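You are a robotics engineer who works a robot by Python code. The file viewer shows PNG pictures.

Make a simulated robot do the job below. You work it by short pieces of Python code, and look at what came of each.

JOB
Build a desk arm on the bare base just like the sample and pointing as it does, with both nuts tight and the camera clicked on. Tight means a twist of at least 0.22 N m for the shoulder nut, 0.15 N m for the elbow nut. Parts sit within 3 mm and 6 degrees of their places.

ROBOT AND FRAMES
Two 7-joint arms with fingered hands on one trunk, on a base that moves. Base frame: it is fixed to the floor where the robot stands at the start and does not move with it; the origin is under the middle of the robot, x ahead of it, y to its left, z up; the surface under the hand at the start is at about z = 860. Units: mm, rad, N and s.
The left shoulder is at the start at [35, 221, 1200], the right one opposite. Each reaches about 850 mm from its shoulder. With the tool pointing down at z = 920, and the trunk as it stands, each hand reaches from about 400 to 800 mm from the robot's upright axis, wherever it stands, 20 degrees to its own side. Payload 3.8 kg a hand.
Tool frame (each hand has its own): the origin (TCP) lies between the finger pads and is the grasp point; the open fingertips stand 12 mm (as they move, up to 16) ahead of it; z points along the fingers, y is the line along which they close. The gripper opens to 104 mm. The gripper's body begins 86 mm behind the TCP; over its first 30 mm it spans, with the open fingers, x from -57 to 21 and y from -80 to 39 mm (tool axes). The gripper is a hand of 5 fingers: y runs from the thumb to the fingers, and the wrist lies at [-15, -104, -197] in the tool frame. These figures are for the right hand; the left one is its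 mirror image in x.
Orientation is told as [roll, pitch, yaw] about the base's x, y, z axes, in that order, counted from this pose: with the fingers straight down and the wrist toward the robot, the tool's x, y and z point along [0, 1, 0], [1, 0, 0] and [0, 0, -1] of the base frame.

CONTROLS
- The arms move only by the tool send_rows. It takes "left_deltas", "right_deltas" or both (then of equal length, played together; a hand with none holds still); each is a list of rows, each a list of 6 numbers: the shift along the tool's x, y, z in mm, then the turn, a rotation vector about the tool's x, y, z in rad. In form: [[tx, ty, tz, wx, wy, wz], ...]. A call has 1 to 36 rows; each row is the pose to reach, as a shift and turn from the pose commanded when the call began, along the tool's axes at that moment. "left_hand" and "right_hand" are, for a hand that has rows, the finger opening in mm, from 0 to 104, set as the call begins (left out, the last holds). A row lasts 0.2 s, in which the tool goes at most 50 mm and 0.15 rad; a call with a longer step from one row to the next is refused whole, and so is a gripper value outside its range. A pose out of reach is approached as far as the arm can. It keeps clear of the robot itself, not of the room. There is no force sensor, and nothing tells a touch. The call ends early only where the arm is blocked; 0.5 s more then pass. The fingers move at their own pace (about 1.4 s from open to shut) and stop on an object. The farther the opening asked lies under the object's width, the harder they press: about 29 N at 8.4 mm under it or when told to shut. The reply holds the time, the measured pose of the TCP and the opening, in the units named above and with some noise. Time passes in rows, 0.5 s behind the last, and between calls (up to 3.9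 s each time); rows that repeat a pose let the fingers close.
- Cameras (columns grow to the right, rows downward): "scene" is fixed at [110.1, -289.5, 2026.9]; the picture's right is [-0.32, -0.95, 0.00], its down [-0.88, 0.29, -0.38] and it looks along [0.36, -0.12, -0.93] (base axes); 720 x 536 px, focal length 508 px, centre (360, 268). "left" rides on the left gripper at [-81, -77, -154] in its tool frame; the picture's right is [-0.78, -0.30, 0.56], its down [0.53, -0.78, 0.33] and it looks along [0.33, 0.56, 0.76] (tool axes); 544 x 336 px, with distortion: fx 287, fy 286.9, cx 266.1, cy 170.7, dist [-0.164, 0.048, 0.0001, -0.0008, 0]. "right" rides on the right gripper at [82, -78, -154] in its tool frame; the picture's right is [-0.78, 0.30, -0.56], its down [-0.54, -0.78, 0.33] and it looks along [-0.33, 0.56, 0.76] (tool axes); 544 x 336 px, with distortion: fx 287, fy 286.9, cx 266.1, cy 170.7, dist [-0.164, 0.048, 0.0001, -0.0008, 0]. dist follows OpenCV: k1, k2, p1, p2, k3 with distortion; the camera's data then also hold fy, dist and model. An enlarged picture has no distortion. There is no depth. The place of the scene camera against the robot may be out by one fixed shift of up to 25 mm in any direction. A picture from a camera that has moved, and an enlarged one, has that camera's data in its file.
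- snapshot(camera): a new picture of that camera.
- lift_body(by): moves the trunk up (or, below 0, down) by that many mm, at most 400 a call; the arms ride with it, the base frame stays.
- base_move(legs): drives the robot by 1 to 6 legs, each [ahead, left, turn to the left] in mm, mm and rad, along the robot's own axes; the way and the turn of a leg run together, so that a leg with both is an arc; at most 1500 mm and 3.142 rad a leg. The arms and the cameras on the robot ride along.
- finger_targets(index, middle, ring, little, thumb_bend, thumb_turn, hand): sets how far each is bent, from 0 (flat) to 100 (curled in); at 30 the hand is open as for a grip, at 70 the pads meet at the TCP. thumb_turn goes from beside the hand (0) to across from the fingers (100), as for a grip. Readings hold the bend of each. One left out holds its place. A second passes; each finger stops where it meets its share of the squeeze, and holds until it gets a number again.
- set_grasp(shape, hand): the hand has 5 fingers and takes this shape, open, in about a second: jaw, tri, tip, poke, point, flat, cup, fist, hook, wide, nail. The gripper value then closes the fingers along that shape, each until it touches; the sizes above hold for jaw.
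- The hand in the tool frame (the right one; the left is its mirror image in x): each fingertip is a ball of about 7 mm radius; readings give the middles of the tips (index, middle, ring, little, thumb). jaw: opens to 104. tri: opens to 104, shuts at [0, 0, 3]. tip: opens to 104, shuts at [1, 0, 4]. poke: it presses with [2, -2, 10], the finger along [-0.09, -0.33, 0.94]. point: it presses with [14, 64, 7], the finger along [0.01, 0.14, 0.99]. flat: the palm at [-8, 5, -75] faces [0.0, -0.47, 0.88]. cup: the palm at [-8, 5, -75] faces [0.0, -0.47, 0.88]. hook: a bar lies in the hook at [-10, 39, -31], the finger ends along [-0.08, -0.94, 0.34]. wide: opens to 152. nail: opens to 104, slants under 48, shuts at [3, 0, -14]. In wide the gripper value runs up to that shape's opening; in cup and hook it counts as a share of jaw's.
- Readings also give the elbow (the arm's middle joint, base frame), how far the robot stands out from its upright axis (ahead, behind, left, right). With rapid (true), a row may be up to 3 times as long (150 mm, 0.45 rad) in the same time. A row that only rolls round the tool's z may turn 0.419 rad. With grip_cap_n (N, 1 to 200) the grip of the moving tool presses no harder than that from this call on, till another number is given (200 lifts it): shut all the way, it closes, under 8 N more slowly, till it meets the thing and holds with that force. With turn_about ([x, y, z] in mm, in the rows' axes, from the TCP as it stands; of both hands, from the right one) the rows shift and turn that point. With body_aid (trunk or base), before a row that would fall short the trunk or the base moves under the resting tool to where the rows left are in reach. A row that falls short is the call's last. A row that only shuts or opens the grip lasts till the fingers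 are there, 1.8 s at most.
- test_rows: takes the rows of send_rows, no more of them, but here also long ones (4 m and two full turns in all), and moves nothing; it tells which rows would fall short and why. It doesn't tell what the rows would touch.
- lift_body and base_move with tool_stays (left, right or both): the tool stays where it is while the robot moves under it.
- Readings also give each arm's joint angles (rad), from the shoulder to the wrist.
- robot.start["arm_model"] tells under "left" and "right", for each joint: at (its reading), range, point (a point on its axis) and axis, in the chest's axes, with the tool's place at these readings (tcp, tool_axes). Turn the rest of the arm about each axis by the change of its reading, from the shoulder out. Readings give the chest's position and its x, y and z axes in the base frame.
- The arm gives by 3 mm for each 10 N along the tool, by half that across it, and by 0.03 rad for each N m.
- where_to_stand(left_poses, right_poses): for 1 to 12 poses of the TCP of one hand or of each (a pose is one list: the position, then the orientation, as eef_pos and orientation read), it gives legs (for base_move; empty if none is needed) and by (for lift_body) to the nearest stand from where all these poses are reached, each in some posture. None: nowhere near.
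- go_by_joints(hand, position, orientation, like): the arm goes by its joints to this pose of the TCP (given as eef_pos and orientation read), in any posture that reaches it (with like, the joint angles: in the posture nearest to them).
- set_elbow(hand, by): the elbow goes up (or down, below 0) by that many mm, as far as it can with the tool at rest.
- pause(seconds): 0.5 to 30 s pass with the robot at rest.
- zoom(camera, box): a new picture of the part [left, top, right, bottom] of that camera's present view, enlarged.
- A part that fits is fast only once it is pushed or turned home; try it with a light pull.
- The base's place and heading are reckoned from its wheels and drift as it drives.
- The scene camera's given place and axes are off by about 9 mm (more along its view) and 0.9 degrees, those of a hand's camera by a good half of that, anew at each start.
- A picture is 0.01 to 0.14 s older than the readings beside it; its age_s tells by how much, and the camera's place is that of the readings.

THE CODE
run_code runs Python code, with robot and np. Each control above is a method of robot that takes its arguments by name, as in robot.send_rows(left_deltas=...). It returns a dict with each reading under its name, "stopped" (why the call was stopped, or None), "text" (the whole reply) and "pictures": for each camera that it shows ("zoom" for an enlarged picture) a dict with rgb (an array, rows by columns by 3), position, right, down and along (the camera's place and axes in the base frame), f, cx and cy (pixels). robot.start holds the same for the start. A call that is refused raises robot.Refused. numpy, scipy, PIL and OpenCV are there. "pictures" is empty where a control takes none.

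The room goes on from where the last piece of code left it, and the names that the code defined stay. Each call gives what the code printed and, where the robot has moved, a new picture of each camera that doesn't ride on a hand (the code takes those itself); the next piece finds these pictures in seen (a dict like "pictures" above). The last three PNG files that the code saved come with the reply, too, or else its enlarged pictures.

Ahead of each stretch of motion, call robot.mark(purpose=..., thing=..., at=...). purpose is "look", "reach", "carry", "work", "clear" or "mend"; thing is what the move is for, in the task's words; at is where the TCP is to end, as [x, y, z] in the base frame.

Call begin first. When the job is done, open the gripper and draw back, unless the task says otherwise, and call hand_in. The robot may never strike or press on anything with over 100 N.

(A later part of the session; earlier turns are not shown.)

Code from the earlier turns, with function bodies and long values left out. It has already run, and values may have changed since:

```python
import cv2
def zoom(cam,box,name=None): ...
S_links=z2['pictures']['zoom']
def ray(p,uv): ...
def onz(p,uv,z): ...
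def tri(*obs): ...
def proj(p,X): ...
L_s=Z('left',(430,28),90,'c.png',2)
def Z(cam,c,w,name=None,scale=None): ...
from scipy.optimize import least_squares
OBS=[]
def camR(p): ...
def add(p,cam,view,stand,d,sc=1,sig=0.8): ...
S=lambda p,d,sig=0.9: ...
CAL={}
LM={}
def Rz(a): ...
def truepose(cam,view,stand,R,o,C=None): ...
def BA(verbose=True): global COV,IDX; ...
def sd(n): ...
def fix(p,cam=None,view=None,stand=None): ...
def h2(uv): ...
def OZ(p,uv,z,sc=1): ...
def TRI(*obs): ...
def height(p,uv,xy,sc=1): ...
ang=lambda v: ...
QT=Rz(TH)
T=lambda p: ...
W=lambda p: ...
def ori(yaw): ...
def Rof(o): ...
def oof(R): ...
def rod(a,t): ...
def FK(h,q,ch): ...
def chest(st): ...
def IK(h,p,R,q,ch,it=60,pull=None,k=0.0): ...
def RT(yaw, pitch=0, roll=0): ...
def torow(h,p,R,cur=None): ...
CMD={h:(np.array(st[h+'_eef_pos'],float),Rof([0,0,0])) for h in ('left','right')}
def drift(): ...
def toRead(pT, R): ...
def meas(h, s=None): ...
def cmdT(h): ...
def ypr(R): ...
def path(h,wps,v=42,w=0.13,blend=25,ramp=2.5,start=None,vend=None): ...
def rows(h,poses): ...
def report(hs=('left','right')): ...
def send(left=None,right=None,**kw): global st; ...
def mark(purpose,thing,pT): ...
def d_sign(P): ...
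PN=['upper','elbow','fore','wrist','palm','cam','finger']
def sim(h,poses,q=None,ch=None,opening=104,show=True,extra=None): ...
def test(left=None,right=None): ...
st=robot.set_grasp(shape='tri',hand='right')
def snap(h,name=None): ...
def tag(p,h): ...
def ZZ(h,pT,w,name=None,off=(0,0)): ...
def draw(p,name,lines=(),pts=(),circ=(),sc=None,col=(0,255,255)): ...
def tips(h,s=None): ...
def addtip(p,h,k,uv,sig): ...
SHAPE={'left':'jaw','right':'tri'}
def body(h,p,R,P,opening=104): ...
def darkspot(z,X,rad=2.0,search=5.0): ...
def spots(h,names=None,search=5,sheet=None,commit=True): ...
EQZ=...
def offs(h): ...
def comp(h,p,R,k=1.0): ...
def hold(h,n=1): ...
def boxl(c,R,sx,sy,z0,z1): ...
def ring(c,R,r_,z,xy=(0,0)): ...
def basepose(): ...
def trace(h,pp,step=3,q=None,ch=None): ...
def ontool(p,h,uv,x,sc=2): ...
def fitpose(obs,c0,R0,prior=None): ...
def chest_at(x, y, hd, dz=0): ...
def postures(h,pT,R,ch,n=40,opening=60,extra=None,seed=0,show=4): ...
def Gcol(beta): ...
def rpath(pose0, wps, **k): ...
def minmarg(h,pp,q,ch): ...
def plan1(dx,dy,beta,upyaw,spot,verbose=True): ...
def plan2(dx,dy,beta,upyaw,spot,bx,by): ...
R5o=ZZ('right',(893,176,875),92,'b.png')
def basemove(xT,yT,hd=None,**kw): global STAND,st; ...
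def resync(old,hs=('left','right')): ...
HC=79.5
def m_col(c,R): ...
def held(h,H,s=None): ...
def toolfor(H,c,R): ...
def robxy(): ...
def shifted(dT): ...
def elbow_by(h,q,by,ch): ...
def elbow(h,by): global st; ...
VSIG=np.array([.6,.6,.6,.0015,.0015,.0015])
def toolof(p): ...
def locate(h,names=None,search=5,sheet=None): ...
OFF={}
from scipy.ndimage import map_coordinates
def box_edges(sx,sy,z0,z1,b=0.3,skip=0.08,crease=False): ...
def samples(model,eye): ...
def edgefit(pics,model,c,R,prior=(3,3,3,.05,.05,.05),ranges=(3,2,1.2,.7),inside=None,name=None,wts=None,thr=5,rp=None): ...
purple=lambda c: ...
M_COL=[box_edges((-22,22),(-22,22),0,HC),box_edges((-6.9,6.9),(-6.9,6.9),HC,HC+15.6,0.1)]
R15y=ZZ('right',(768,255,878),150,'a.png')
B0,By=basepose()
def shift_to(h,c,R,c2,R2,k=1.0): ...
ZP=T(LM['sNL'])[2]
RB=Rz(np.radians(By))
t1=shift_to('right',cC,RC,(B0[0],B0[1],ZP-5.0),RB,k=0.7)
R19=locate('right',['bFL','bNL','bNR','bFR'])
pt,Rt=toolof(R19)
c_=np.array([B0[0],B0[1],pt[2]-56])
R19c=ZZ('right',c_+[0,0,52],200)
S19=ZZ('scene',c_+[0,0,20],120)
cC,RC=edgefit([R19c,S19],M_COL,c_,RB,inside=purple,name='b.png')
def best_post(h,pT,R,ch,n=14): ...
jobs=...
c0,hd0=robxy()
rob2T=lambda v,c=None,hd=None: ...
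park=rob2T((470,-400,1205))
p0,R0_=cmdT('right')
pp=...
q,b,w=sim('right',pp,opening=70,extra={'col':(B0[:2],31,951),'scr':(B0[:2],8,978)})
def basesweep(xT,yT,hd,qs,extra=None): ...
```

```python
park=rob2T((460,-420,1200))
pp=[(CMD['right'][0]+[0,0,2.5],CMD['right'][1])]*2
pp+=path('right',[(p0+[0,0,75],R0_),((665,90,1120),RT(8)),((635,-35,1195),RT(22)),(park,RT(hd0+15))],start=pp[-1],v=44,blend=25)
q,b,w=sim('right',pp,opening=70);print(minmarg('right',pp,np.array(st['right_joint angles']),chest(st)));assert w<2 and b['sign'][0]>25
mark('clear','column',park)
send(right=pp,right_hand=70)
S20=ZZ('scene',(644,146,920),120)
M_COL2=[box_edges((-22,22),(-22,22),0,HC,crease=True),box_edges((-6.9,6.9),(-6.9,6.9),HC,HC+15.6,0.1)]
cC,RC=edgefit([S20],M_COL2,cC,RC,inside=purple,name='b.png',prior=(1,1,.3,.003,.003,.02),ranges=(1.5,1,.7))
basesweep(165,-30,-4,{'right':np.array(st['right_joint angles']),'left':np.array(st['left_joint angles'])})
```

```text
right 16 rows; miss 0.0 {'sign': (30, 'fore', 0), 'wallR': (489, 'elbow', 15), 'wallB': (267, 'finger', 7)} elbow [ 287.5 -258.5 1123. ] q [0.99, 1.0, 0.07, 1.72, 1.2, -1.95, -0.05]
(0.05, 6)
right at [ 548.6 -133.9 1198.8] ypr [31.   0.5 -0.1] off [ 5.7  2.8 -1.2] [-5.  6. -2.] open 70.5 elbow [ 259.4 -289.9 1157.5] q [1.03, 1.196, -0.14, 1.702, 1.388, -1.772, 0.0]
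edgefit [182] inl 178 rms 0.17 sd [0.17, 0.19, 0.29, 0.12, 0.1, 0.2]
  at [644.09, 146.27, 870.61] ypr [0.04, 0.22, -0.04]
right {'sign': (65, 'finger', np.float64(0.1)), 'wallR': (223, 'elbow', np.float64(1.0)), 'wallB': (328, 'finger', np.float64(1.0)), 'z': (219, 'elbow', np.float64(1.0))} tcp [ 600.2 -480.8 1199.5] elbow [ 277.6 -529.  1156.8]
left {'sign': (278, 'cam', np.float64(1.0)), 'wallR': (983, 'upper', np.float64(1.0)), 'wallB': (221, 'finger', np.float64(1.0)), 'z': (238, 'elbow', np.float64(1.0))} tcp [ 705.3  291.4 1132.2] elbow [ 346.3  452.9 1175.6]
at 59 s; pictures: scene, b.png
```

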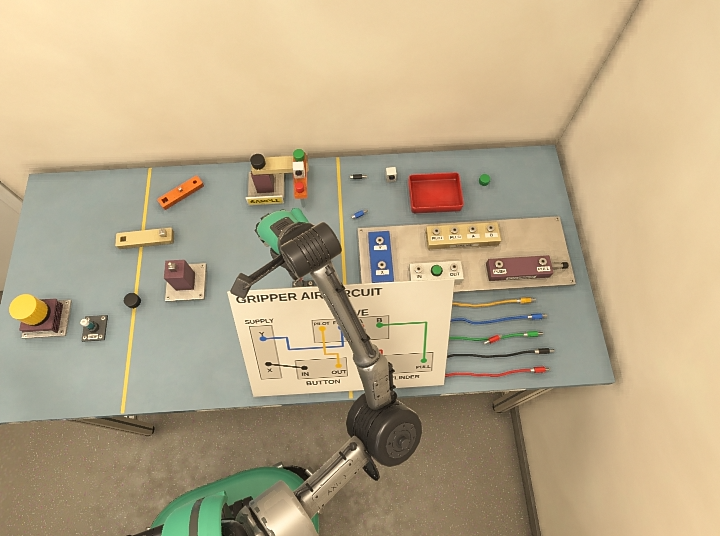

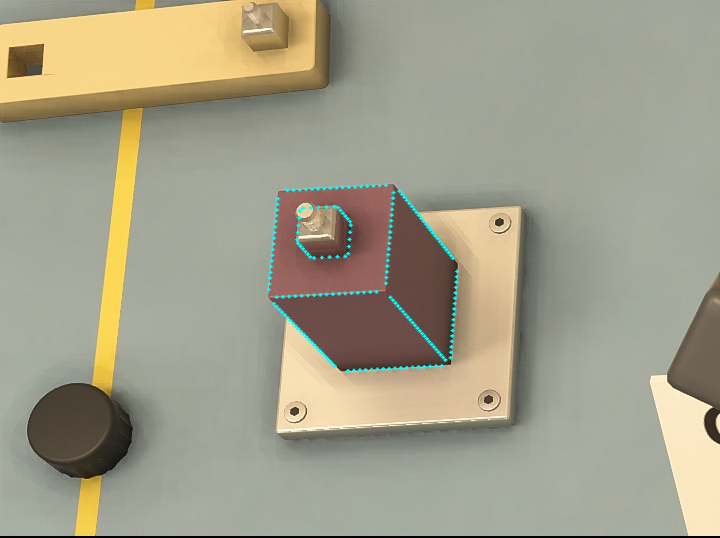

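```python
R20s=ZZ('right',(870,-95,960),190,'a.png')
R20p=ZZ('right',(607,-130,915),110,'b.png')
S20s=ZZ('scene',(860,-100,960),120)
spots('right',['phs','bFR','bFL','bNR'])
```

```text
right [('phs', np.float64(13.7), np.float64(1.4)), ('bFR', np.float64(9.4), np.float64(1.5)), ('bNR', np.float64(10.5), np.float64(1.7))]
at 59 s; pictures: a.png, b.png
```

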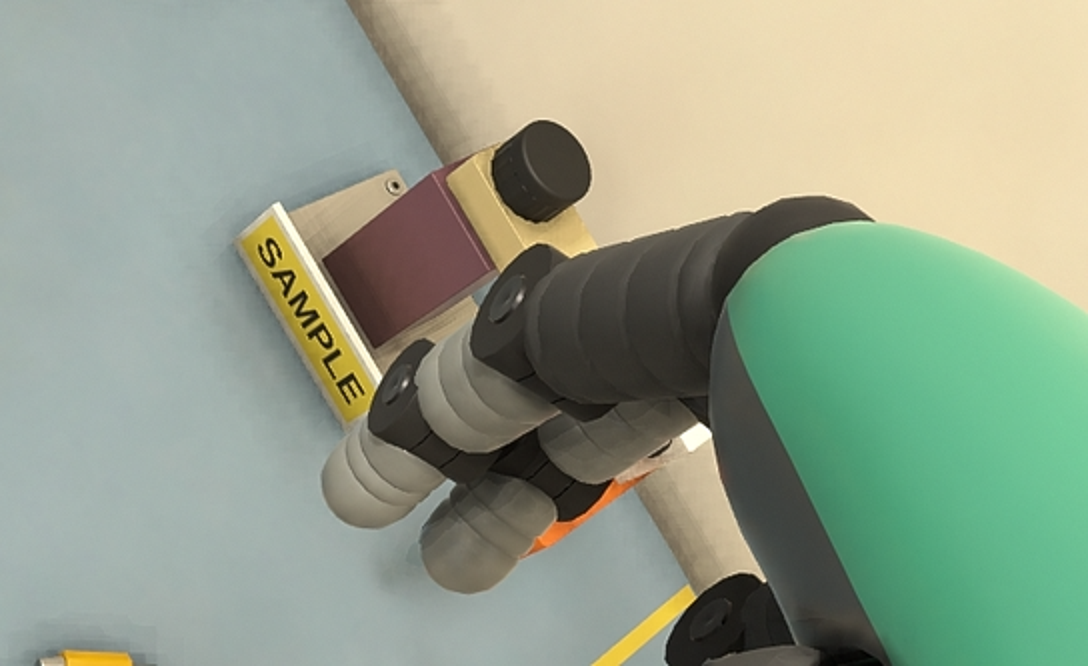

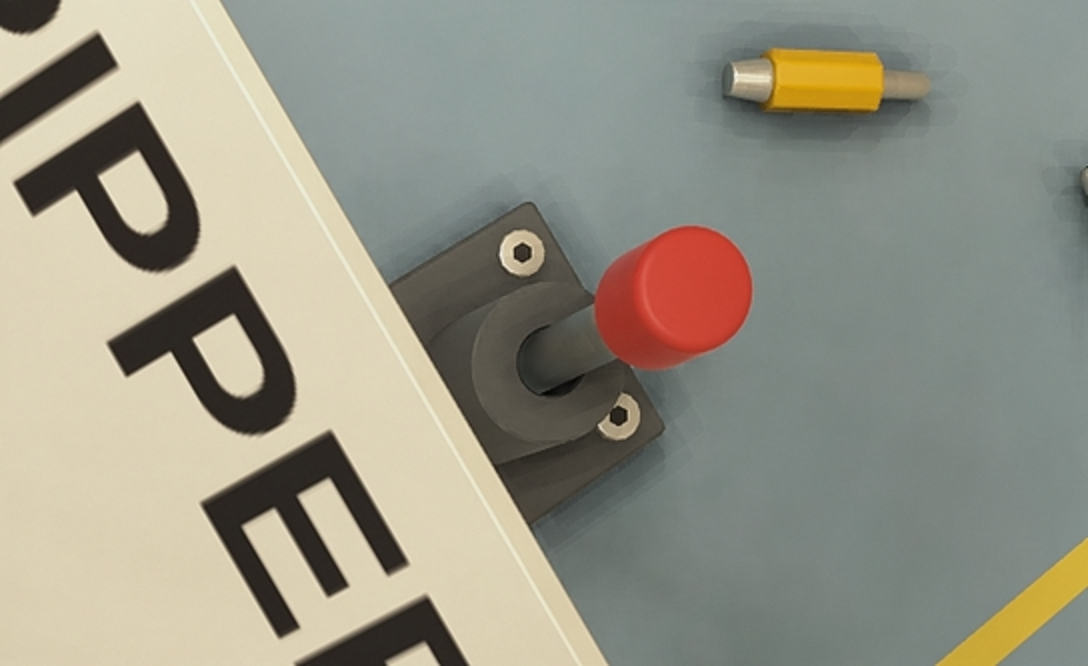

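```python
add(R20p,'right',R20p['view'],2,dict(pentop=(693,289),pY=(822,80)),2,1.5)
add(R20s,'right',R20s['view'],2,dict(lTL=(277,221),lBL=(242,245),kBNL=(322,260),kBNR=(375,348),kTNL=(434,176),smFL=(394,186)),2,1.0)
add(L_s,'left','L0',0,dict(smFL=(173,104)),2,.6)
mark('reach','yellow upper link',(765,285,873))
basemove(165,-30,-4)
L21=snap('left','a.png')
spots('left',['bFL','bFR','bNL','bNR','newNR','smFL'] [:5],search=14,sheet='b.png')
spots('right',['mFL','mFR','mNR','pA_','pB_','pX','pY_','PUSH','PULL','pIN'],search=12,sheet='c.png')
```

```text
leg [ 162.4 -188.6] -0.3504224482114877
now at [161.4 -24.8   0. ] -3.0657199007779186
left at [ 692.7  306.4 1132.1] ypr [-3.3 -0.1 -0.1] off [-2.5 -2.1  0.5] [-3.  2.  6.] open 103.7 elbow [ 336.   460.7 1173.2] q [1.248, 1.257, -0.702, 1.841, 1.267, -1.485, 0.459]
right at [ 602.9 -467.3 1199.6] ypr [12.   0.3 -0.2] off [ 6.3  0.8 -1.2] [-3.  8. -2.] open 70.5 elbow [ 280.3 -521.7 1156.1] q [1.023, 1.197, -0.138, 1.702, 1.389, -1.768, -0.002]
left [('bFL', np.float64(11.9), np.float64(3.4)), ('bFR', np.float64(12.5), np.float64(3.3)), ('bNL', np.float64(13.2), np.float64(2.9))]
right [('mFL', np.float64(10.1), np.float64(3.4)), ('pA_', np.float64(34.1), np.float64(4.6)), ('pB_', np.float64(33.9), np.float64(4.9)), ('pX', np.float64(43.4), np.float64(4.4)), ('pY_', np.float64(39.9), np.float64(5.0)), ('PUSH', np.float64(38.4), np.float64(13.1)), ('PULL', np.float64(35.5), np.float64(6.0)), ('pIN', np.float64(42.9), np.float64(3.7))]
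at 61 s; pictures: scene, a.png, b.png, c.png
```

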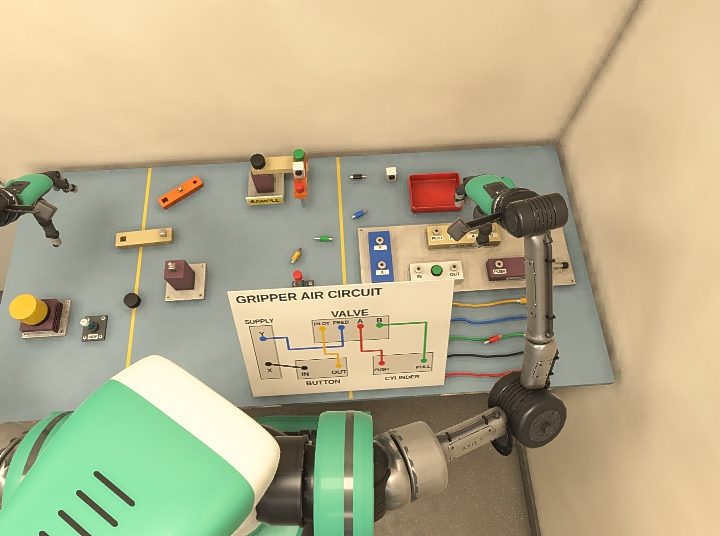

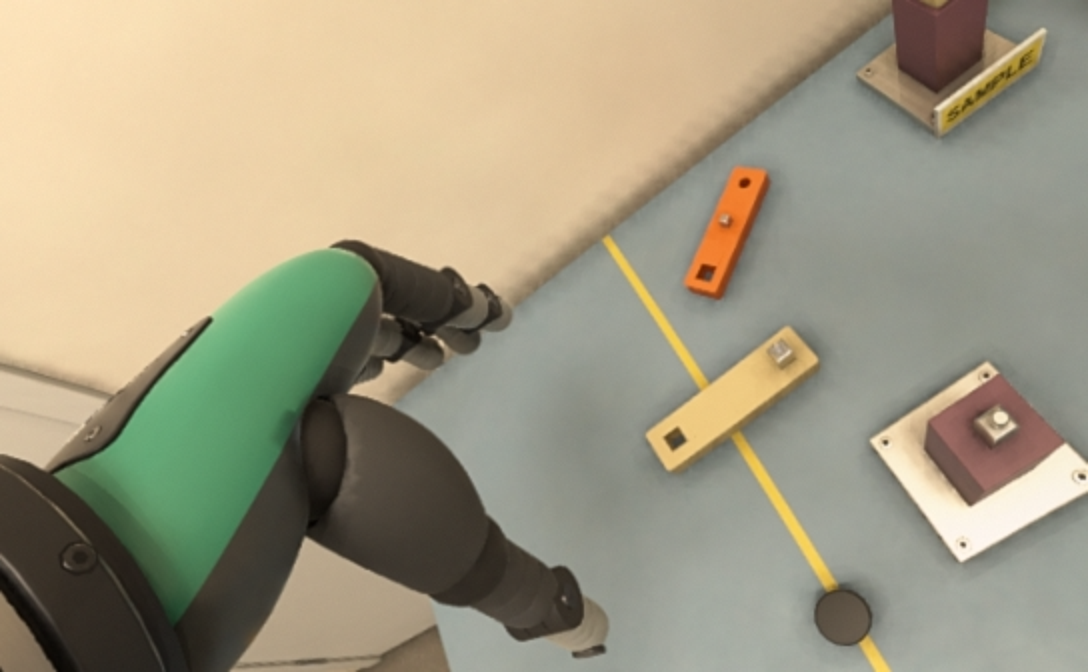

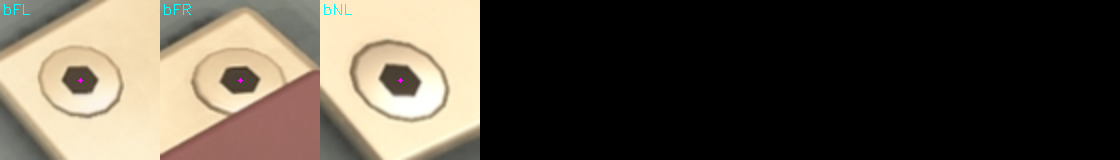

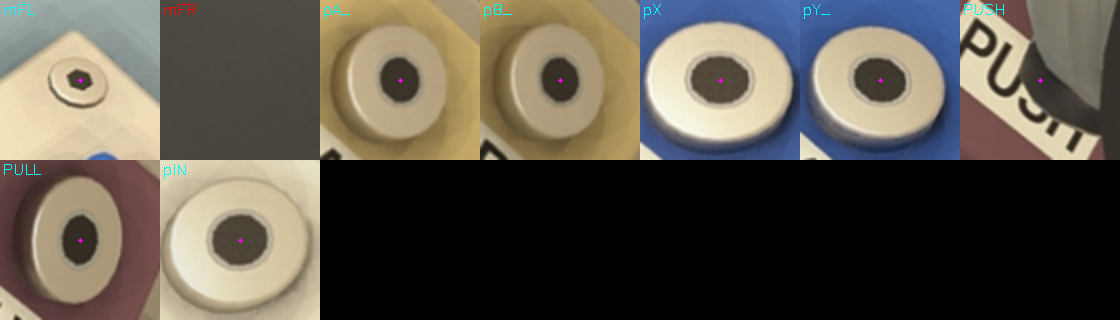

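```python
v=snap('right')['view'];OBS[:]=[o for o in OBS if not(o['n']=='PUSH' and o['view']==v)]
L21y=ZZ('left',(768,255,878),130,'a.png',off=(2,0))
L21o=ZZ('left',(893,176,875),110,'b.png')
L21c=ZZ('left',(644,146,950),92,'c.png')
R21c=ZZ('right',(905,-366,880),92)
```

```text
at 61 s; pictures: a.png, b.png, c.png
```

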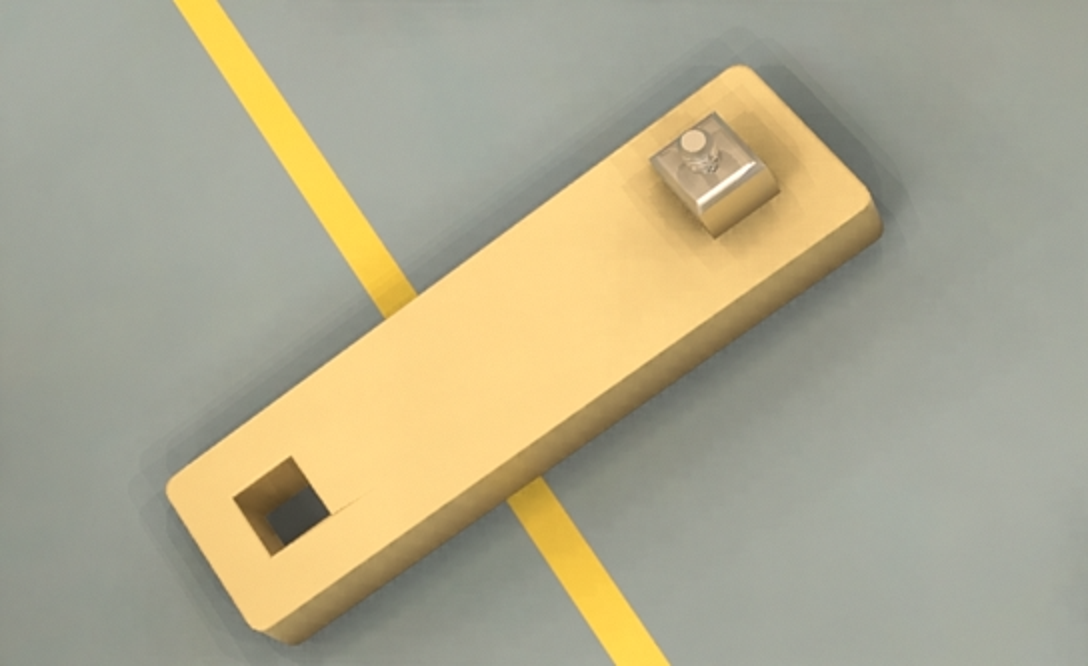

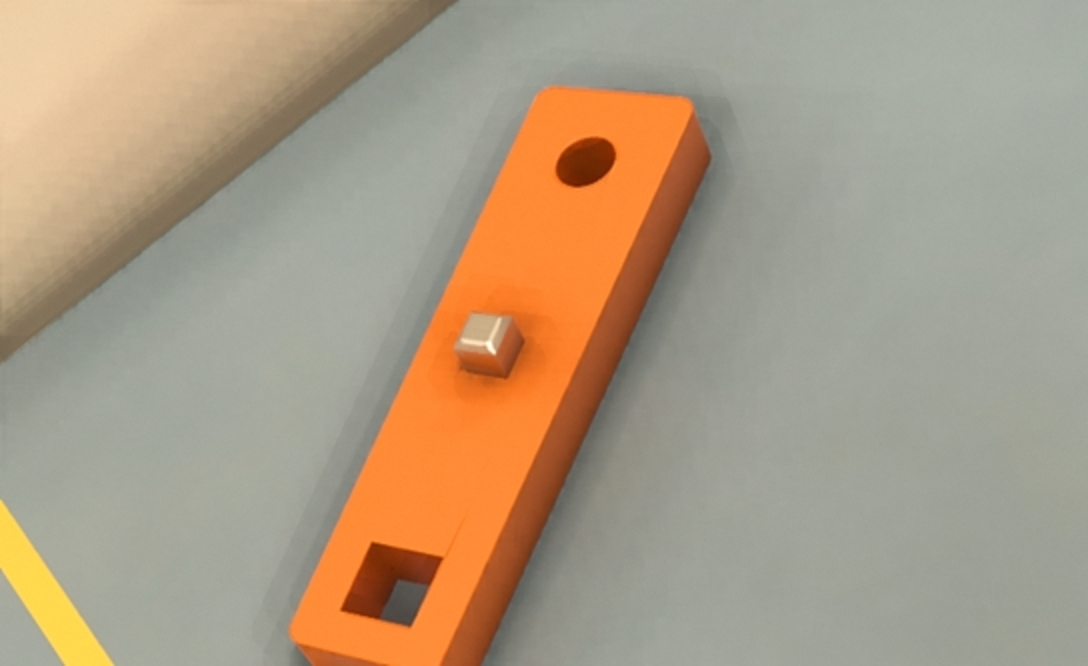

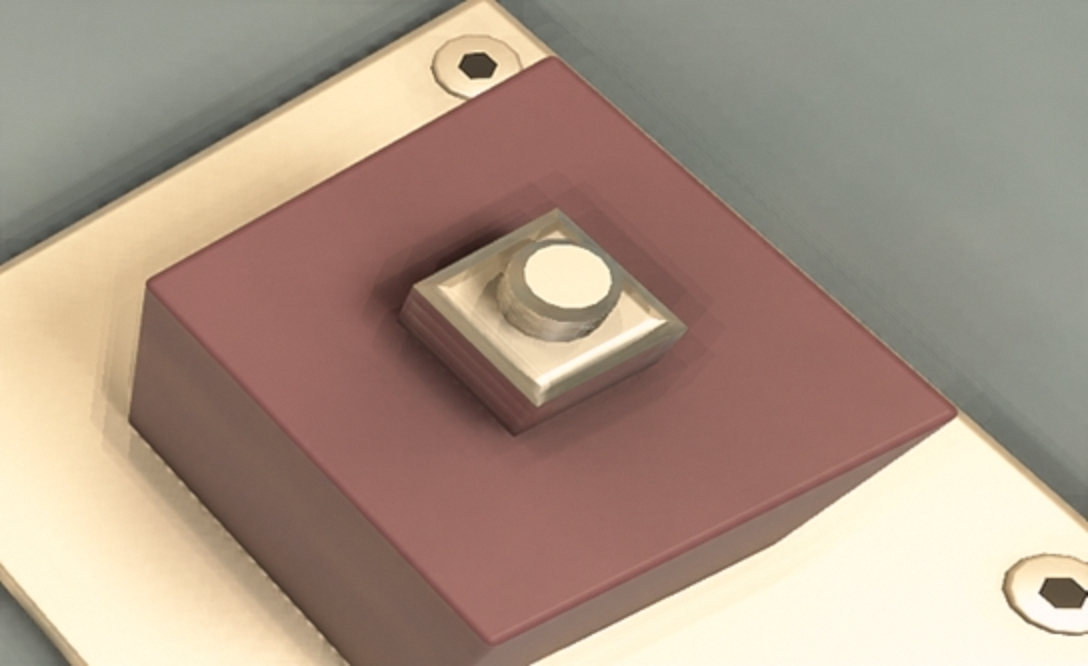

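```python
v=L21y['view']
add(L21y,'left',v,3,dict(yFL=(233,497),yFR=(292,456),yNR=(331,515),yNL=(271,557),yscrew=(694,140)),2)
add(L21o,'left',v,3,dict(o1=(341,611),o2=(372,542),o3=(443,557),o4=(412,627),oh=(586,162)),2)
add(L21c,'left',v,3,dict(bNR=(1063,593),cscrew=(568,277),ctFL=(146,282),ctFR=(551,54),ctNR=(959,412),ctNL=(491,644)),2,1.2)
S(S20,dict(cscrew=(304.5,210),ctFL=(279,191),ctFR=(394,184),ctNR=(386,291),ctNL=(269,297)),0.9)
EQZ.append((['ctFL','ctFR','ctNR','ctNL'],.2))
np.set_printoptions(precision=4);BA();np.set_printoptions(precision=1);B0,By=basepose();print(B0,By,robxy())
np.set_printoptions(precision=2)
Y=[T(LM[n]) for n in ['yFL','yFR','yNR','yNL']];O=[T(LM[n]) for n in ['o1','o2','o3','o4']];C_=[T(LM[n]) for n in ['ctFL','ctFR','ctNR','ctNL']]
yh=np.mean(Y,0);ys=T(LM['yscrew']);oh0=np.mean(O,0);oh1=T(LM['oh'])
print('yellow',yh,ys,np.linalg.norm((ys-yh)[:2]),ang(ys-yh),[round(np.linalg.norm(Y[i]-Y[i-1]),2) for i in range(4)])
print('orange',oh0,oh1,np.linalg.norm((oh1-oh0)[:2]),ang(oh1-oh0),[round(np.linalg.norm(O[i]-O[i-1]),2) for i in range(4)])
print('coltop',np.mean(C_,0),T(LM['cscrew']),ang(C_[0]+C_[1]-C_[2]-C_[3]),'bn',T(LM['bn']),'gn',T(LM['gn']),'pen',T(LM['pentop']))
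RY=Rz(np.radians(ang(ys-yh)));RO=Rz(np.radians(ang(oh1-oh0)))
for uv in [(450,269),(550,423),(805,122),(205,560)]: print('y top',RY.T@(T(OZ(L21y,uv,yh[2],2))-yh))
for uv in [(780,190),(716,238)]: print('y peg',RY.T@(T(OZ(L21y,uv,yh[2],2))-yh))
print('y bottom edge',[RY.T@(T(OZ(L21y,(650,406),z,2))-yh) for z in (860,862)])
for uv in [(435,312),(600,312),(615,88),(365,649)]: print('o top',RO.T@(T(OZ(L21o,uv,oh0[2],2))-oh0))
for uv in [(524,341),(508,378),(463,371)]: print('o peg',RO.T@(T(OZ(L21o,uv,oh0[2],2))-oh0))
print('col peg',T(OZ(L21c,(398,316),C_[0][2],2)),T(OZ(L21c,(515,436),C_[0][2],2)),height(L21c,(538,406),OZ(L21c,(515,436),C_[0][2],2),2))
np.set_printoptions(precision=1)
```

```text
rms 0.45 bad []
('c', 'scene') [ 2.0129  9.9721 21.6336  0.009  -0.0016  0.007 ] +- [1.6048 1.8925 0.7285 0.0017 0.0012 0.0007]
('c', 'left') [ 1.3569 -1.095  -7.0906  0.005   0.0078 -0.0081] +- [0.537  0.5076 0.7202 0.0017 0.0018 0.0011]
('c', 'right') [ 7.3873 -2.8117 -4.0057  0.0158 -0.0014 -0.0084] +- [0.4145 0.4087 0.5198 0.0012 0.0012 0.001 ]
('s', 1) [ 1.4709 -1.32    0.0026] +- [0.6349 0.6335 0.0008]
('s', 2) [-2.92   -2.1257  0.0056] +- [0.6709 0.9756 0.0012]
('s', 3) [-1.792  -0.7814 -0.0011] +- [0.6926 0.872  0.0012]
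[644.6 146.2 872.2] 0.488865007430455 (array([161.4, -23.8,   0. ]), np.float64(-3.1308905974242283))
yellow [763.43 305.58 878.57] [769.99 205.6  903.34] 100.19131944601682 -86.24797877485528 [np.float64(14.11), np.float64(14.38), np.float64(14.09), np.float64(14.27)]
orange [869.31 213.82 876.56] [919.09 141.39 876.56] 87.88498847611157 -55.49936810534281 [np.float64(14.01), np.float64(14.24), np.float64(14.03), np.float64(14.31)]
coltop [644.42 145.84 950.21] [644.19 145.87 979.6 ] 0.49293803644139356 bn [603.43 268.22 878.21] gn [ 886.84 -609.83  876.41] pen [ 608.07 -132.19  968.17]
y top [52.93 18.51  0.  ]
y top [ 49.77 -17.13   0.  ]
y top [118.25   0.64   0.  ]
y top [-18.59   0.28   0.  ]
y peg [107.07  -6.86   0.  ]
y peg [93.32 -7.15  0.  ]
y bottom edge [array([ 65.15, -18.97, -18.57]), array([ 65.18, -19.63, -16.57])]
o top [53.93 15.12  0.  ]
o top [ 58.61 -14.91   0.  ]
o top [103.54   0.84   0.  ]
o top [-13.16  -0.66  -0.  ]
o peg [50.84 -3.78  0.  ]
o peg [43.2  -3.96  0.  ]
o peg [43.13  4.8   0.  ]
col peg [651.68 152.3  950.2 ] [637.4  152.48 950.2 ] (np.float64(965.9932707258458), np.float64(0.051715481642347634))
at 61 s; pictures: none, as the robot has not moved
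```

```python
def sq(hw,z,x=0): return dict(t='poly',v=[(x-hw,-hw,z),(x+hw,-hw,z),(x+hw,hw,z),(x-hw,hw,z)],n=7)
def slab(x0,x1,hw,th):
    m=box_edges((x0,x1),(-hw,hw),0,th,b=0.1,crease=True);m['cr']=4.0;return m
M_Y=[slab(-18,118,18,18),sq(7.12,18)]
M_O=[slab(-13,103.5,15,16),sq(7.1,16),dict(t='circ',xy=np.array([88,0.]),r=5.1,z=16,part='all',n=20)]
yellow=lambda c:c[0]>1.3*c[2] and c[1]>1.15*c[2]
orange=lambda c:c[0]>1.45*c[1] and c[1]>1.15*c[2]
cY,RY=edgefit([L21y,R15y,S_links],M_Y,yh-[0,0,18],RY,inside=yellow,name='a.png',ranges=(1.5,1,.7))
cO,RO=edgefit([L21o,R5o,S_links],M_O,oh0-[0,0,16],RO,inside=orange,name='b.png',ranges=(1.5,1,.7))
GY=np.array([22,0,14.]);gY=cY+RY@GY;yawY=ang(RY[:,0])+90
pp=path('left',[(gY+[0,0,75],RT(yawY))],v=44)
q,b,w=sim('left',pp);q,b,w=sim('left',[toRead(gY,RT(yawY))],q=q)
p2=path('left',[(gY+[0,0,120],RT(yawY)),((670,170,1020),RT(0)),((644.4,124,1000),RT(.5)),((644.4,124,964),RT(.5))],start=toRead(gY,RT(yawY)))
q2,b,w=sim('left',p2,q=q,opening=36);print(minmarg('left',p2,q,chest(st)))
```

```text
edgefit [142, 136, 158] inl 403 rms 0.16 sd [0.16, 0.07, 0.22, 0.16, 0.27, 0.1]
  at [763.46, 305.72, 860.76] ypr [-86.41, 0.17, 0.37]
edgefit [140, 148, 145] inl 409 rms 0.13 sd [0.21, 0.07, 0.27, 0.2, 0.24, 0.11]
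  at [869.23, 214.07, 860.84] ypr [-55.31, 0.27, 0.75]
left 7 rows; miss 0.0 {'sign': (247, 'cam', 4), 'wallR': (986, 'upper', 0), 'wallB': (152, 'finger', 6)} elbow [ 363.9  433.9 1115.9] q [1.02, 1.07, -0.9, 1.67, 0.91, -1.16, 0.65]
left 1 rows; miss 0.0 {'sign': (266, 'cam', 0), 'wallR': (986, 'upper', 0), 'wallB': (152, 'finger', 0)} elbow [ 360.3  427.8 1094.3] q [0.92, 1.04, -0.95, 1.6, 0.82, -1.01, 0.7]
left 12 rows; miss 0.0 {'sign': (52, 'cam', 11), 'wallR': (842, 'cam', 11), 'wallB': (177, 'finger', 0)} elbow [ 377.7  418.2 1100.4] q [1.01, 0.99, -0.99, 2.2, 0.72, -1.49, 1.1]
(0.32, 4)
at 61 s; pictures: none, as the robot has not moved
```

```python
def aim(h,p,R):
    dp,dR=OFF[h];return np.array(p,float)-dp,dR.T@R
def setoff(h,p=None):
    p=p or snap(h);pt,Rt=toolof(p);pm,Rm=meas(h);pc,Rc=cmdT(h);OFF[h]=(pt-pc,Rt@Rc.T);print('tool',pt,ypr(Rt),'reading',pm,ypr(Rm))
setoff('left')
GY=np.array([22,0,14.5]);gY=cY+RY@GY;gY[2]=860.7+14.5
mark('reach','yellow upper link',gY)
send(left=path('left',[aim('left',gY+[0,0,42],RT(yawY))],v=44),left_hand=58)
L22=locate('left',['bFL','bNL','bFR','bNR'])
L22y=ZZ('left',cY+RY@[45,0,15],240)
c_,R_=edgefit([L22y],M_Y,cY,RY,inside=yellow,name='a.png',prior=(2,2,.3,.003,.003,.02),ranges=(2,1,.7))
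print(st['left_fingertips'])
```

```text
tool [ 693.9  302.2 1131.6] [-3.7 -0.1 -0.2] reading [ 695.1  303.6 1132.1] [-3.7 -0.1 -0.1]
left at [765.1 283.5 914.1] ypr [ 3.7  0.3 -0.2] off [-3.4 -3.7 -3.1] [-7.  8.  8.] open 58.8 elbow [ 361.1  429.3 1107.3] q [0.958, 1.056, -0.909, 1.634, 0.873, -1.087, 0.665]
left [('bFL', np.float64(13.8), np.float64(1.5))]
view fix [-0.1 -1.3  0. ] [-0.5  0.   0.6] res 0.2 tool [765.3 282.8 913.9] [ 3.7  0.3 -0.1] off [-3.2 -4.4 -3.3]
edgefit [131] inl 122 rms 0.12 sd [0.12, 0.09, 0.18, 0.16, 0.16, 0.11]
  at [763.44, 305.73, 860.92] ypr [-86.38, 0.17, 0.43]
[[-6.2, 36.7, 3.6], [10.8, 35.7, 3.7], [26.9, 37.8, 0.5], [42.2, 39.1, -11.5], [0.5, -36.9, 3.4]]
at 63 s; pictures: scene, a.png
```

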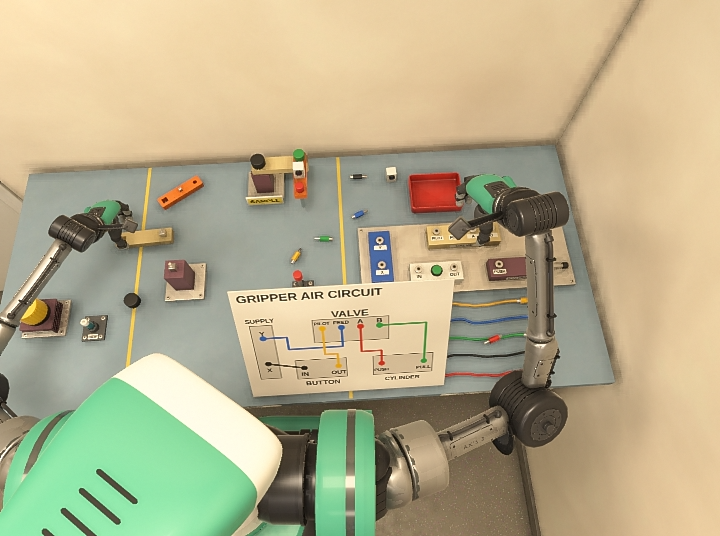

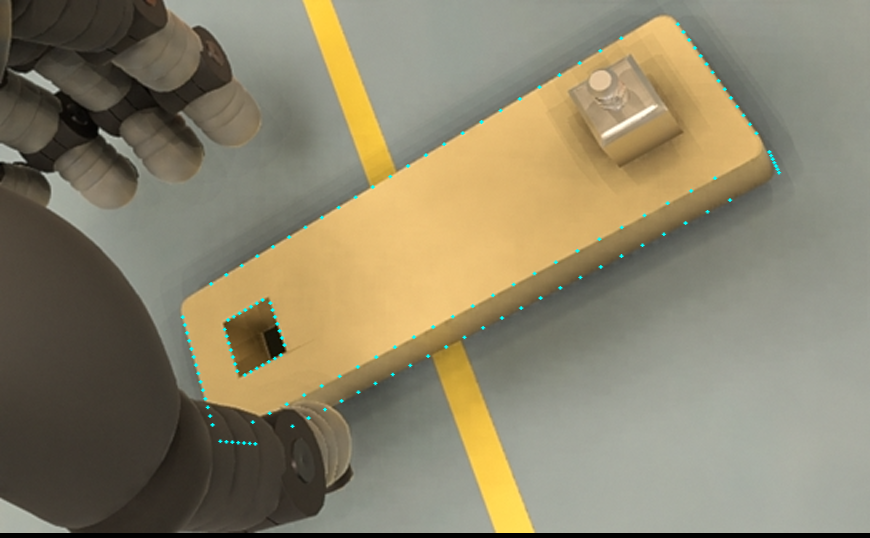

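```python
send(left=path('left',[aim('left',gY+[0,0,0.5],RT(yawY))],v=16,ramp=1.5))
setoff('left')
send(left=hold('left'),left_hand=0,grip_cap_n=16)
print(st['left_fingertips'],st['left_bend'],st['time_s'])
L23=locate('left',['bFL','bNL'])
L23y=ZZ('left',cY+RY@[45,0,15],270)
c_,R_=edgefit([L23y],M_Y,cY,RY,inside=yellow,name='a.png',prior=(2,2,1,.02,.02,.04),ranges=(3,2,1,.7))
pg,Rgm=toolof(L23);HELD=(Rgm.T@W(c_-pg),Rgm.T@QT@R_);print(HELD[0])
mark('carry','yellow upper link',(644,124,965))
p0,R0_=cmdT('left')
send(left=path('left',[(p0+[0,0,30],R0_)],v=11,ramp=1.5))
def heldp(p,H):
    pt,Rt=toolof(p);return pt+T(Rt@H[0]),QT.T@Rt@H[1]
def grab(p,c,R):
    pt,Rt=toolof(p);H=(Rt.T@W(c-pt),Rt.T@QT@R);return H
L24=locate('left',['bFL','bNL']);c_,R_=heldp(L24,HELD);print(c_)
L24y=ZZ('left',c_+R_@[45,0,15],270);S24=ZZ('scene',c_+R_@[45,0,15],120)
c_,R_=edgefit([L24y,S24],M_Y,c_,R_,inside=yellow,name='b.png');HELD=grab(L24,c_,R_);print(HELD[0],st['left_fingertips'])
```

```text
left at [765.  285.7 877.5] ypr [ 3.7 -0.2 -0.1] off [-2.9 -2.4 -1.5] [-7.  4. 11.] open 58.8 elbow [ 359.5  428.5 1095.6] q [0.902, 1.037, -0.927, 1.595, 0.822, -1.009, 0.682]
tool [766.2 283.6 878.5] [ 3.7 -0.2 -0. ] reading [765.  285.7 877.5] [ 3.7 -0.2 -0.1]
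left at [765.1 285.7 877.7] ypr [ 3.7 -0.2 -0.1] off [-2.8 -2.3 -1.3] [-7.  4. 11.] open 30.0 elbow [ 359.5  428.5 1095.6] q [0.902, 1.037, -0.927, 1.595, 0.82, -1.009, 0.682]
[[-5.3, 21.2, 3.8], [11.7, 20.6, 3.4], [28.0, 20.1, 1.1], [43.6, 19.3, -11.6], [-0.7, -24.6, 2.7]] [59.0, 59.0, 60.0, 63.0, 57.0, 100.0] 66.1
left [('bFL', np.float64(14.3), np.float64(1.0))]
view fix [-0.   0.8 -0. ] [ 0.2 -0.  -0.5] res 0.1 tool [766.1 284.5 878.7] [ 3.7 -0.2  0. ] off [-1.8 -3.5 -0.3]
edgefit [98] inl 91 rms 0.12 sd [0.24, 0.13, 0.38, 0.55, 0.38, 0.26]
  at [761.36, 304.96, 860.98] ypr [-83.04, -0.01, 0.2]
[20.7 -3.4 17.7]
left at [763.4 284.1 907.9] ypr [ 3.7 -0.2 -0.1] off [-4.5 -4.  -1.1] [-7.  4. 11.] open 28.9 elbow [ 360.1  430.2 1103. ] q [0.935, 1.059, -0.899, 1.641, 0.855, -1.073, 0.674]
left [('bFL', np.float64(14.0), np.float64(0.7))]
view fix [-0.2 -0.6  0. ] [-0.3  0.1  0.3] res 0.1 tool [764.2 283.3 909.9] [ 3.7 -0.2 -0. ] off [-3.7 -4.8  0.8]
[759.5 303.7 892.1]
edgefit [100, 116] inl 187 rms 0.23 sd [0.24, 0.1, 0.39, 0.26, 0.37, 0.15]
  at [759.32, 304.18, 891.85] ypr [-82.61, 0.55, -0.08]
[21.1 -3.6 18. ] [[-4.8, 21.6, 3.8], [11.7, 20.6, 3.4], [28.0, 20.1, 1.1], [42.8, 16.3, -12.2], [0.4, -24.0, 2.8]]
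at 68 s; pictures: scene, a.png, b.png
```

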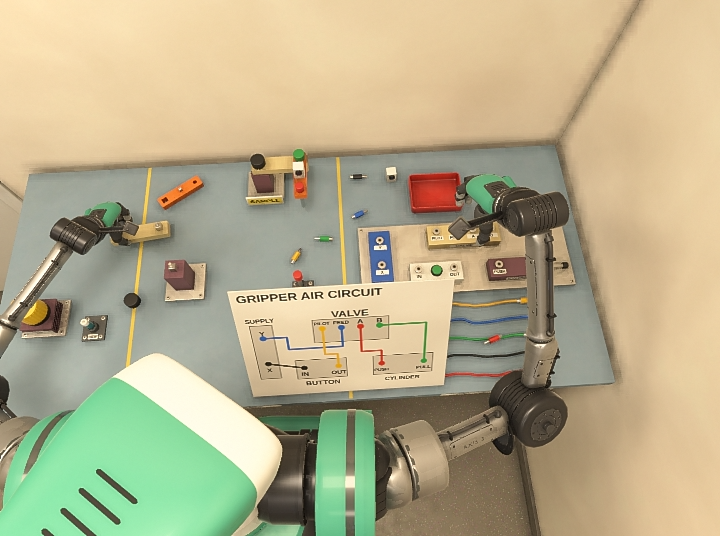

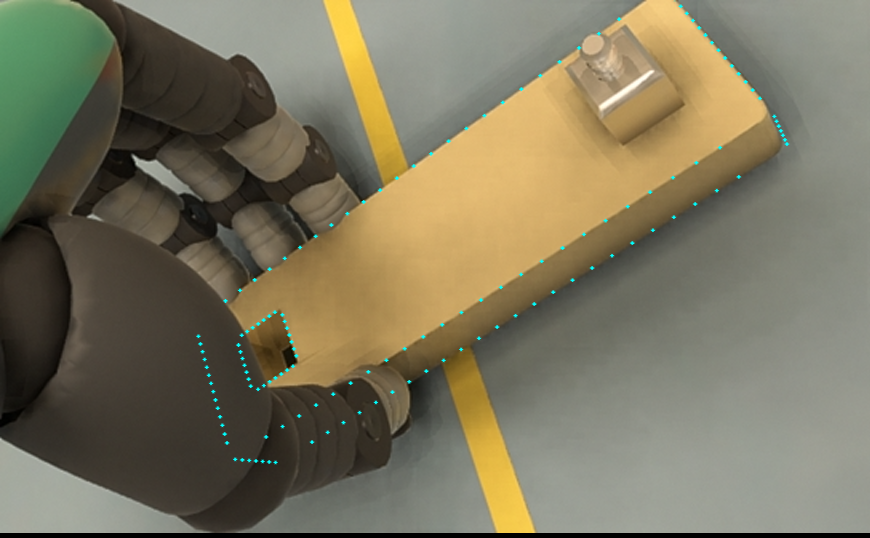

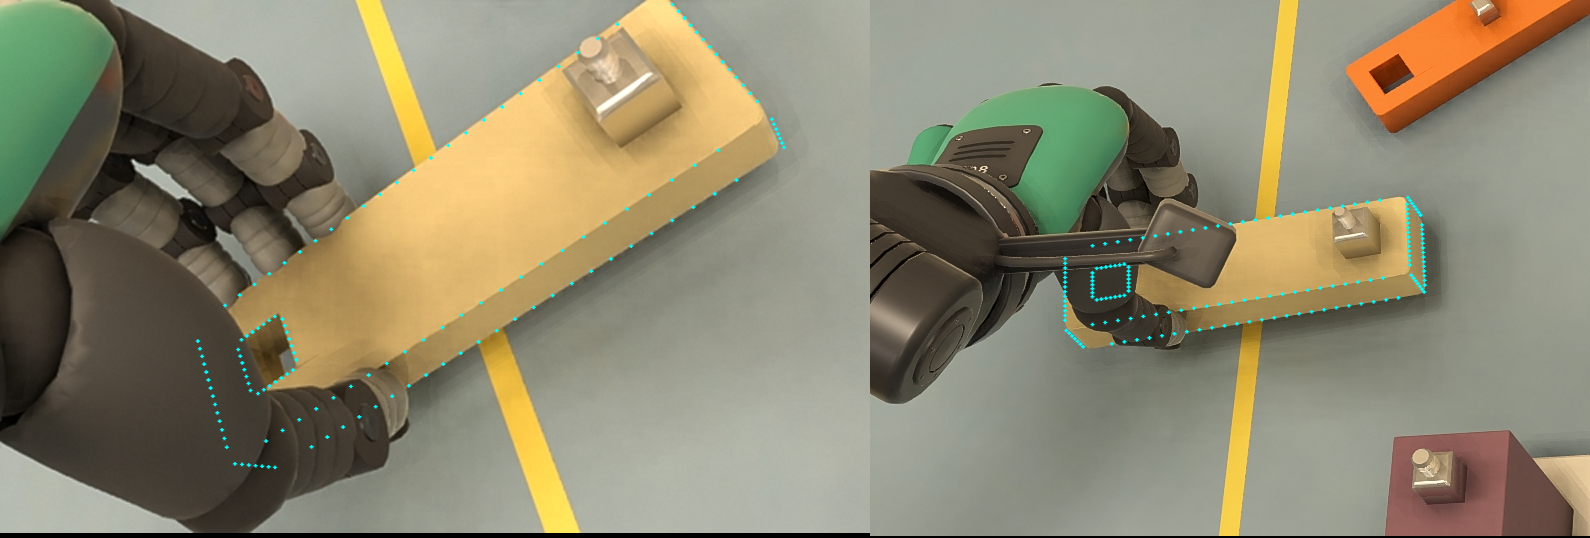

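```python
CT=np.mean(C_,0);RYt=Rz(np.radians(By-90))
t1=shift_to('left',c_,R_,(CT[0],CT[1],987),RYt)
p0,R0_=cmdT('left')
pp=path('left',[(p0+[-12,-15,75],R0_),(t1[0]+[45,50,14],t1[1]),t1],v=32,blend=22)
q,b,w=sim('left',pp,opening=36);print(minmarg('left',pp,np.array(st['left_joint angles']),chest(st)))
Hc=(R0_.T@W(c_-p0),R0_.T@QT@R_)
def sweep(h,pp,Hc,pts):
    Q,t=drift();return [np.array([T(Q@(p+R@(Hc[0]+Hc[1]@np.array(x)))+t) for x in pts]) for p,R in pp]
for X in sweep('left',pp,Hc,[(0,0,0),(118,0,0)]): print(X.ravel())
send(left=pp)
L25=locate('left',['bFL','bNL','bNR','bFR'],sheet='c.png');c_,R_=heldp(L25,HELD);print(c_)
L25y=ZZ('left',c_+R_@[45,0,5],290);S25=ZZ('scene',c_+R_@[45,0,5],120)
c_,R_=edgefit([L25y,S25],M_Y,c_,R_,inside=yellow,name='b.png');HELD=grab(L25,c_,R_);print(HELD[0],st['left_fingertips'])
```

```text
left 11 rows; miss 0.0 {'sign': (67, 'cam', 10), 'wallR': (854, 'cam', 10), 'wallB': (175, 'finger', 0)} elbow [ 377.4  421.2 1113.5] q [1.05, 1.01, -0.9, 2.19, 0.84, -1.49, 0.98]
(0.32, 4)
[758.3 302.9 898.1 773.5 185.9 897. ]
[755.4 299.2 916.4 770.5 182.2 915.2]
[750.2 292.5 943.8 765.2 175.4 942.7]
[741.4 279.3 965.8 754.9 162.1 964.8]
[727.7 257.6 978.1 738.1 140.  977.4]
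[712.4 233.  987.3 719.1 115.2 986.9]
[696.6 208.5 994.9 699.9  90.6 994.7]
[678.9 184.9 996.3 680.2  66.9 996.3]
[660.2 163.4 991.8 661.2  45.4 991.8]
[648.3 150.1 988.2 649.3  32.1 988.2]
[644.4 145.8 987.  645.4  27.8 987. ]
left at [ 650.6  125.6 1002.7] ypr [-3.4 -0.4 -0.4] off [-0.4 -3.4 -1.7] [-2.  4.  7.] open 29.3 elbow [ 382.5  421.7 1112. ] q [1.056, 1.0, -0.906, 2.192, 0.833, -1.508, 0.993]
left [('bFL', np.float64(10.1), np.float64(4.0)), ('bNL', np.float64(10.3), np.float64(1.5)), ('bNR', np.float64(11.3), np.float64(1.5))]
view fix [-0.5 -0.6 -0.3] [-0.5 -0.6  7.5] res 23.6 tool [ 650.9  124.6 1002.6] [-2.9 -0.4 -0.4] off [-0.1 -4.4 -1.7]
[648.4 145.7 984.5]
edgefit [97, 104] inl 166 rms 0.2 sd [0.24, 0.11, 0.38, 0.29, 0.39, 0.16]
  at [648.79, 146.43, 985.48] ypr [-91.02, 1.06, 0.0]
[21.8 -3.3 17. ] [[-5.8, 21.7, 3.8], [11.7, 20.6, 3.4], [26.8, 20.7, 0.1], [42.8, 16.3, -12.2], [0.4, -25.8, 3.1]]
at 70 s; pictures: scene, c.png, b.png
```

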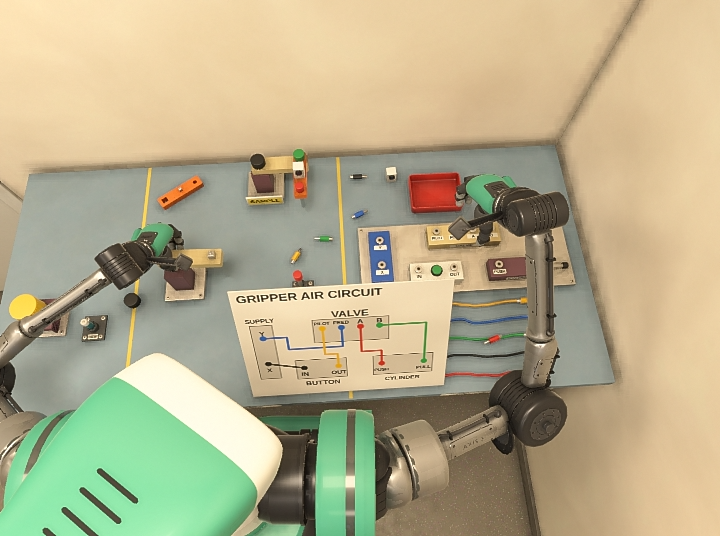

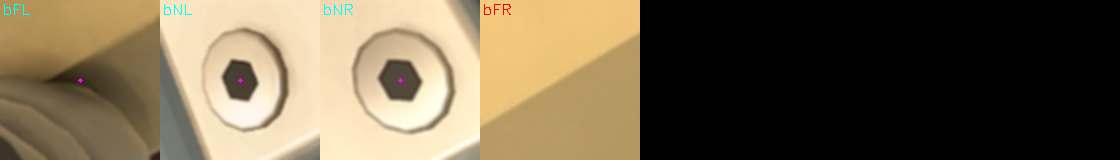

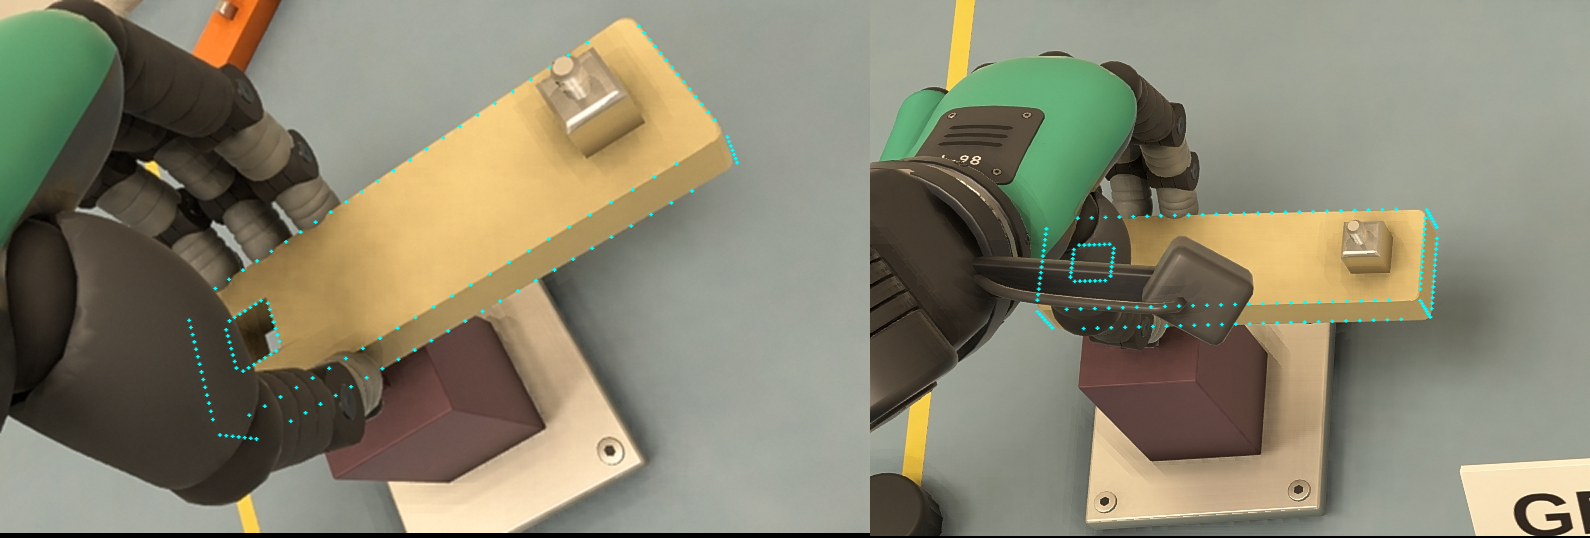

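```python
def matches(p,model,c,R,rg,inside=None,thr=5):
    f=fix(p);I=cv2.GaussianBlur(p['rgb'].astype(np.float32),(0,0),0.8)
    P,D=samples(model,R.T@(T(f['position'])-c));Xw=(c+P@R.T)@QT.T;u=proj(f,Xw);t=proj(f,Xw+0.2*(D@R.T)@QT.T)-u;t/=np.linalg.norm(t,axis=1)[:,None];n=t[:,::-1]*[1,-1]
    k=f['f']/np.dot(W(c)-f['position'],f['along']);ss=np.arange(-rg*k-1,rg*k+1.01,0.25);keep=[];tg=[]
    for i in range(len(P)):
        if not(4<u[i,0]<I.shape[1]-4 and 4<u[i,1]<I.shape[0]-4): continue
        pr_=0
        for dt in (-1.5,0,1.5):
            q=u[i]+ss[:,None]*n[i]+dt*t[i];pr_=pr_+np.stack([map_coordinates(I[:,:,ch],[q[:,1],q[:,0]],order=1,mode='nearest') for ch in range(3)],1)/3
        g=np.linalg.norm(np.gradient(pr_,axis=0),axis=1)*4;j=(g*np.exp(-0.5*(ss/(rg*k))**2)).argmax()
        if g[j]<thr or j<2 or j>len(ss)-3: continue
        while 1<j<len(ss)-2 and max(g[j-1],g[j+1])>g[j]: j+=1 if g[j+1]>g[j-1] else -1
        if inside is not None and not any(inside(I[int(np.clip(round(q[1]),0,I.shape[0]-1)),int(np.clip(round(q[0]),0,I.shape[1]-1))]) for q in (u[i]+(ss[j]-3)*n[i],u[i]+(ss[j]+3)*n[i])): continue
        keep.append(i);tg.append(u[i]+ss[j]*n[i])
    return Xw[keep],n[keep],np.array(tg).reshape(-1,2),k
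def regview(p,objs,drop=()):
    """objs: (zoom picture, model, c, R, colour test) of things that stand still"""
    h=p['cam'];v=p['view'];OBS[:]=[o for o in OBS if not(o['view']==v and o['n'] in drop)];ob=[o for o in OBS if o['view']==v]
    x=np.zeros(6);R0=camR(p);o0=np.array(p['position'],float);CAL[('v',v)]=x*VSIG
    for rg in (None,2,1.2,.7):
        M=[] if rg is None else [(z,*matches(z,m,c,R,rg,ins)) for z,m,c,R,ins in objs]
        def res(x):
            C=dict(CAL);C[('v',v)]=x*VSIG;R,o=truepose(h,v,p['stand'],R0,o0,C);r=[]
            for q in ob:
                c=(LM[q['n']]-o)@R;r.append((c[:2]/c[2]-q['xy'])/np.hypot(q['s'],0.1/c[2]))
            for z,X,n,tg,k in M:
                if len(X):
                    c=(X-o)@R;u=c[:,:2]/c[:,2:]*z['f']+[z['cx'],z['cy']];r.append(((u-tg)*n).sum(1)/k/0.5)
            return np.concatenate(r+[x*.8])
        s=least_squares(res,x,loss='cauchy',f_scale=1.0 if rg else 3);x=s.x;CAL[('v',v)]=x*VSIG
    pt,Rt=toolof(p);pc,Rc=cmdT(h);OFF[h]=(pt-pc,Rt@Rc.T)
    print('view fix',(x*VSIG)[:3].round(2).tolist(),((x*VSIG)[3:]*1000).round(1),'n',[len(m[1]) for m in M],'spots',np.abs(s.fun[:2*len(ob)]).max().round(1) if ob else None,'tool',pt,ypr(Rt),'off',pt-pc)
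cC,RC=edgefit([S20,L21c],M_COL2,np.array([*CT[:2],870.7]),Rz(np.radians(By)),inside=purple,ranges=(1.5,1,.7),prior=(1,1,.5,.003,.003,.02))
L25c=ZZ('left',cC+[0,0,30],150)
regview(L25,[(L25c,M_COL2,cC,RC,purple)],drop=['bFL'])
c_,R_=edgefit([L25y,S25],M_Y,c_,R_,inside=yellow);HELD=grab(L25,c_,R_);print(HELD[0])
c1,R1_=edgefit([L25y],M_Y,c_,R_,inside=yellow)
PEG=cC+RC@[0,0,HC];print(PEG.round(2).tolist(),T(LM['cscrew']).round(2).tolist())
```

```text
edgefit [182, 156] inl 325 rms 0.21 sd [0.09, 0.11, 0.16, 0.09, 0.08, 0.16]
  at [644.33, 146.11, 871.35] ypr [-0.0, 0.08, 0.1]
view fix [-0.78, -0.52, -0.1] [-3.3  0.1  0.8] n [84] spots 0.3 tool [ 650.9  124.4 1002.7] [-3.3 -0.4 -0.5] off [-0.1 -4.5 -1.7]
edgefit [100, 103] inl 172 rms 0.15 sd [0.24, 0.11, 0.39, 0.28, 0.37, 0.16]
  at [648.95, 146.26, 985.58] ypr [-91.38, 0.88, 0.29]
[21.8 -3.3 16.9]
edgefit [98] inl 88 rms 0.11 sd [0.28, 0.14, 0.47, 0.65, 0.43, 0.31]
  at [649.08, 146.16, 985.26] ypr [-91.66, 0.17, 0.22]
[644.43, 145.98, 950.85] [644.19, 145.87, 979.6]
at 70 s; pictures: 362_zoom.png
```

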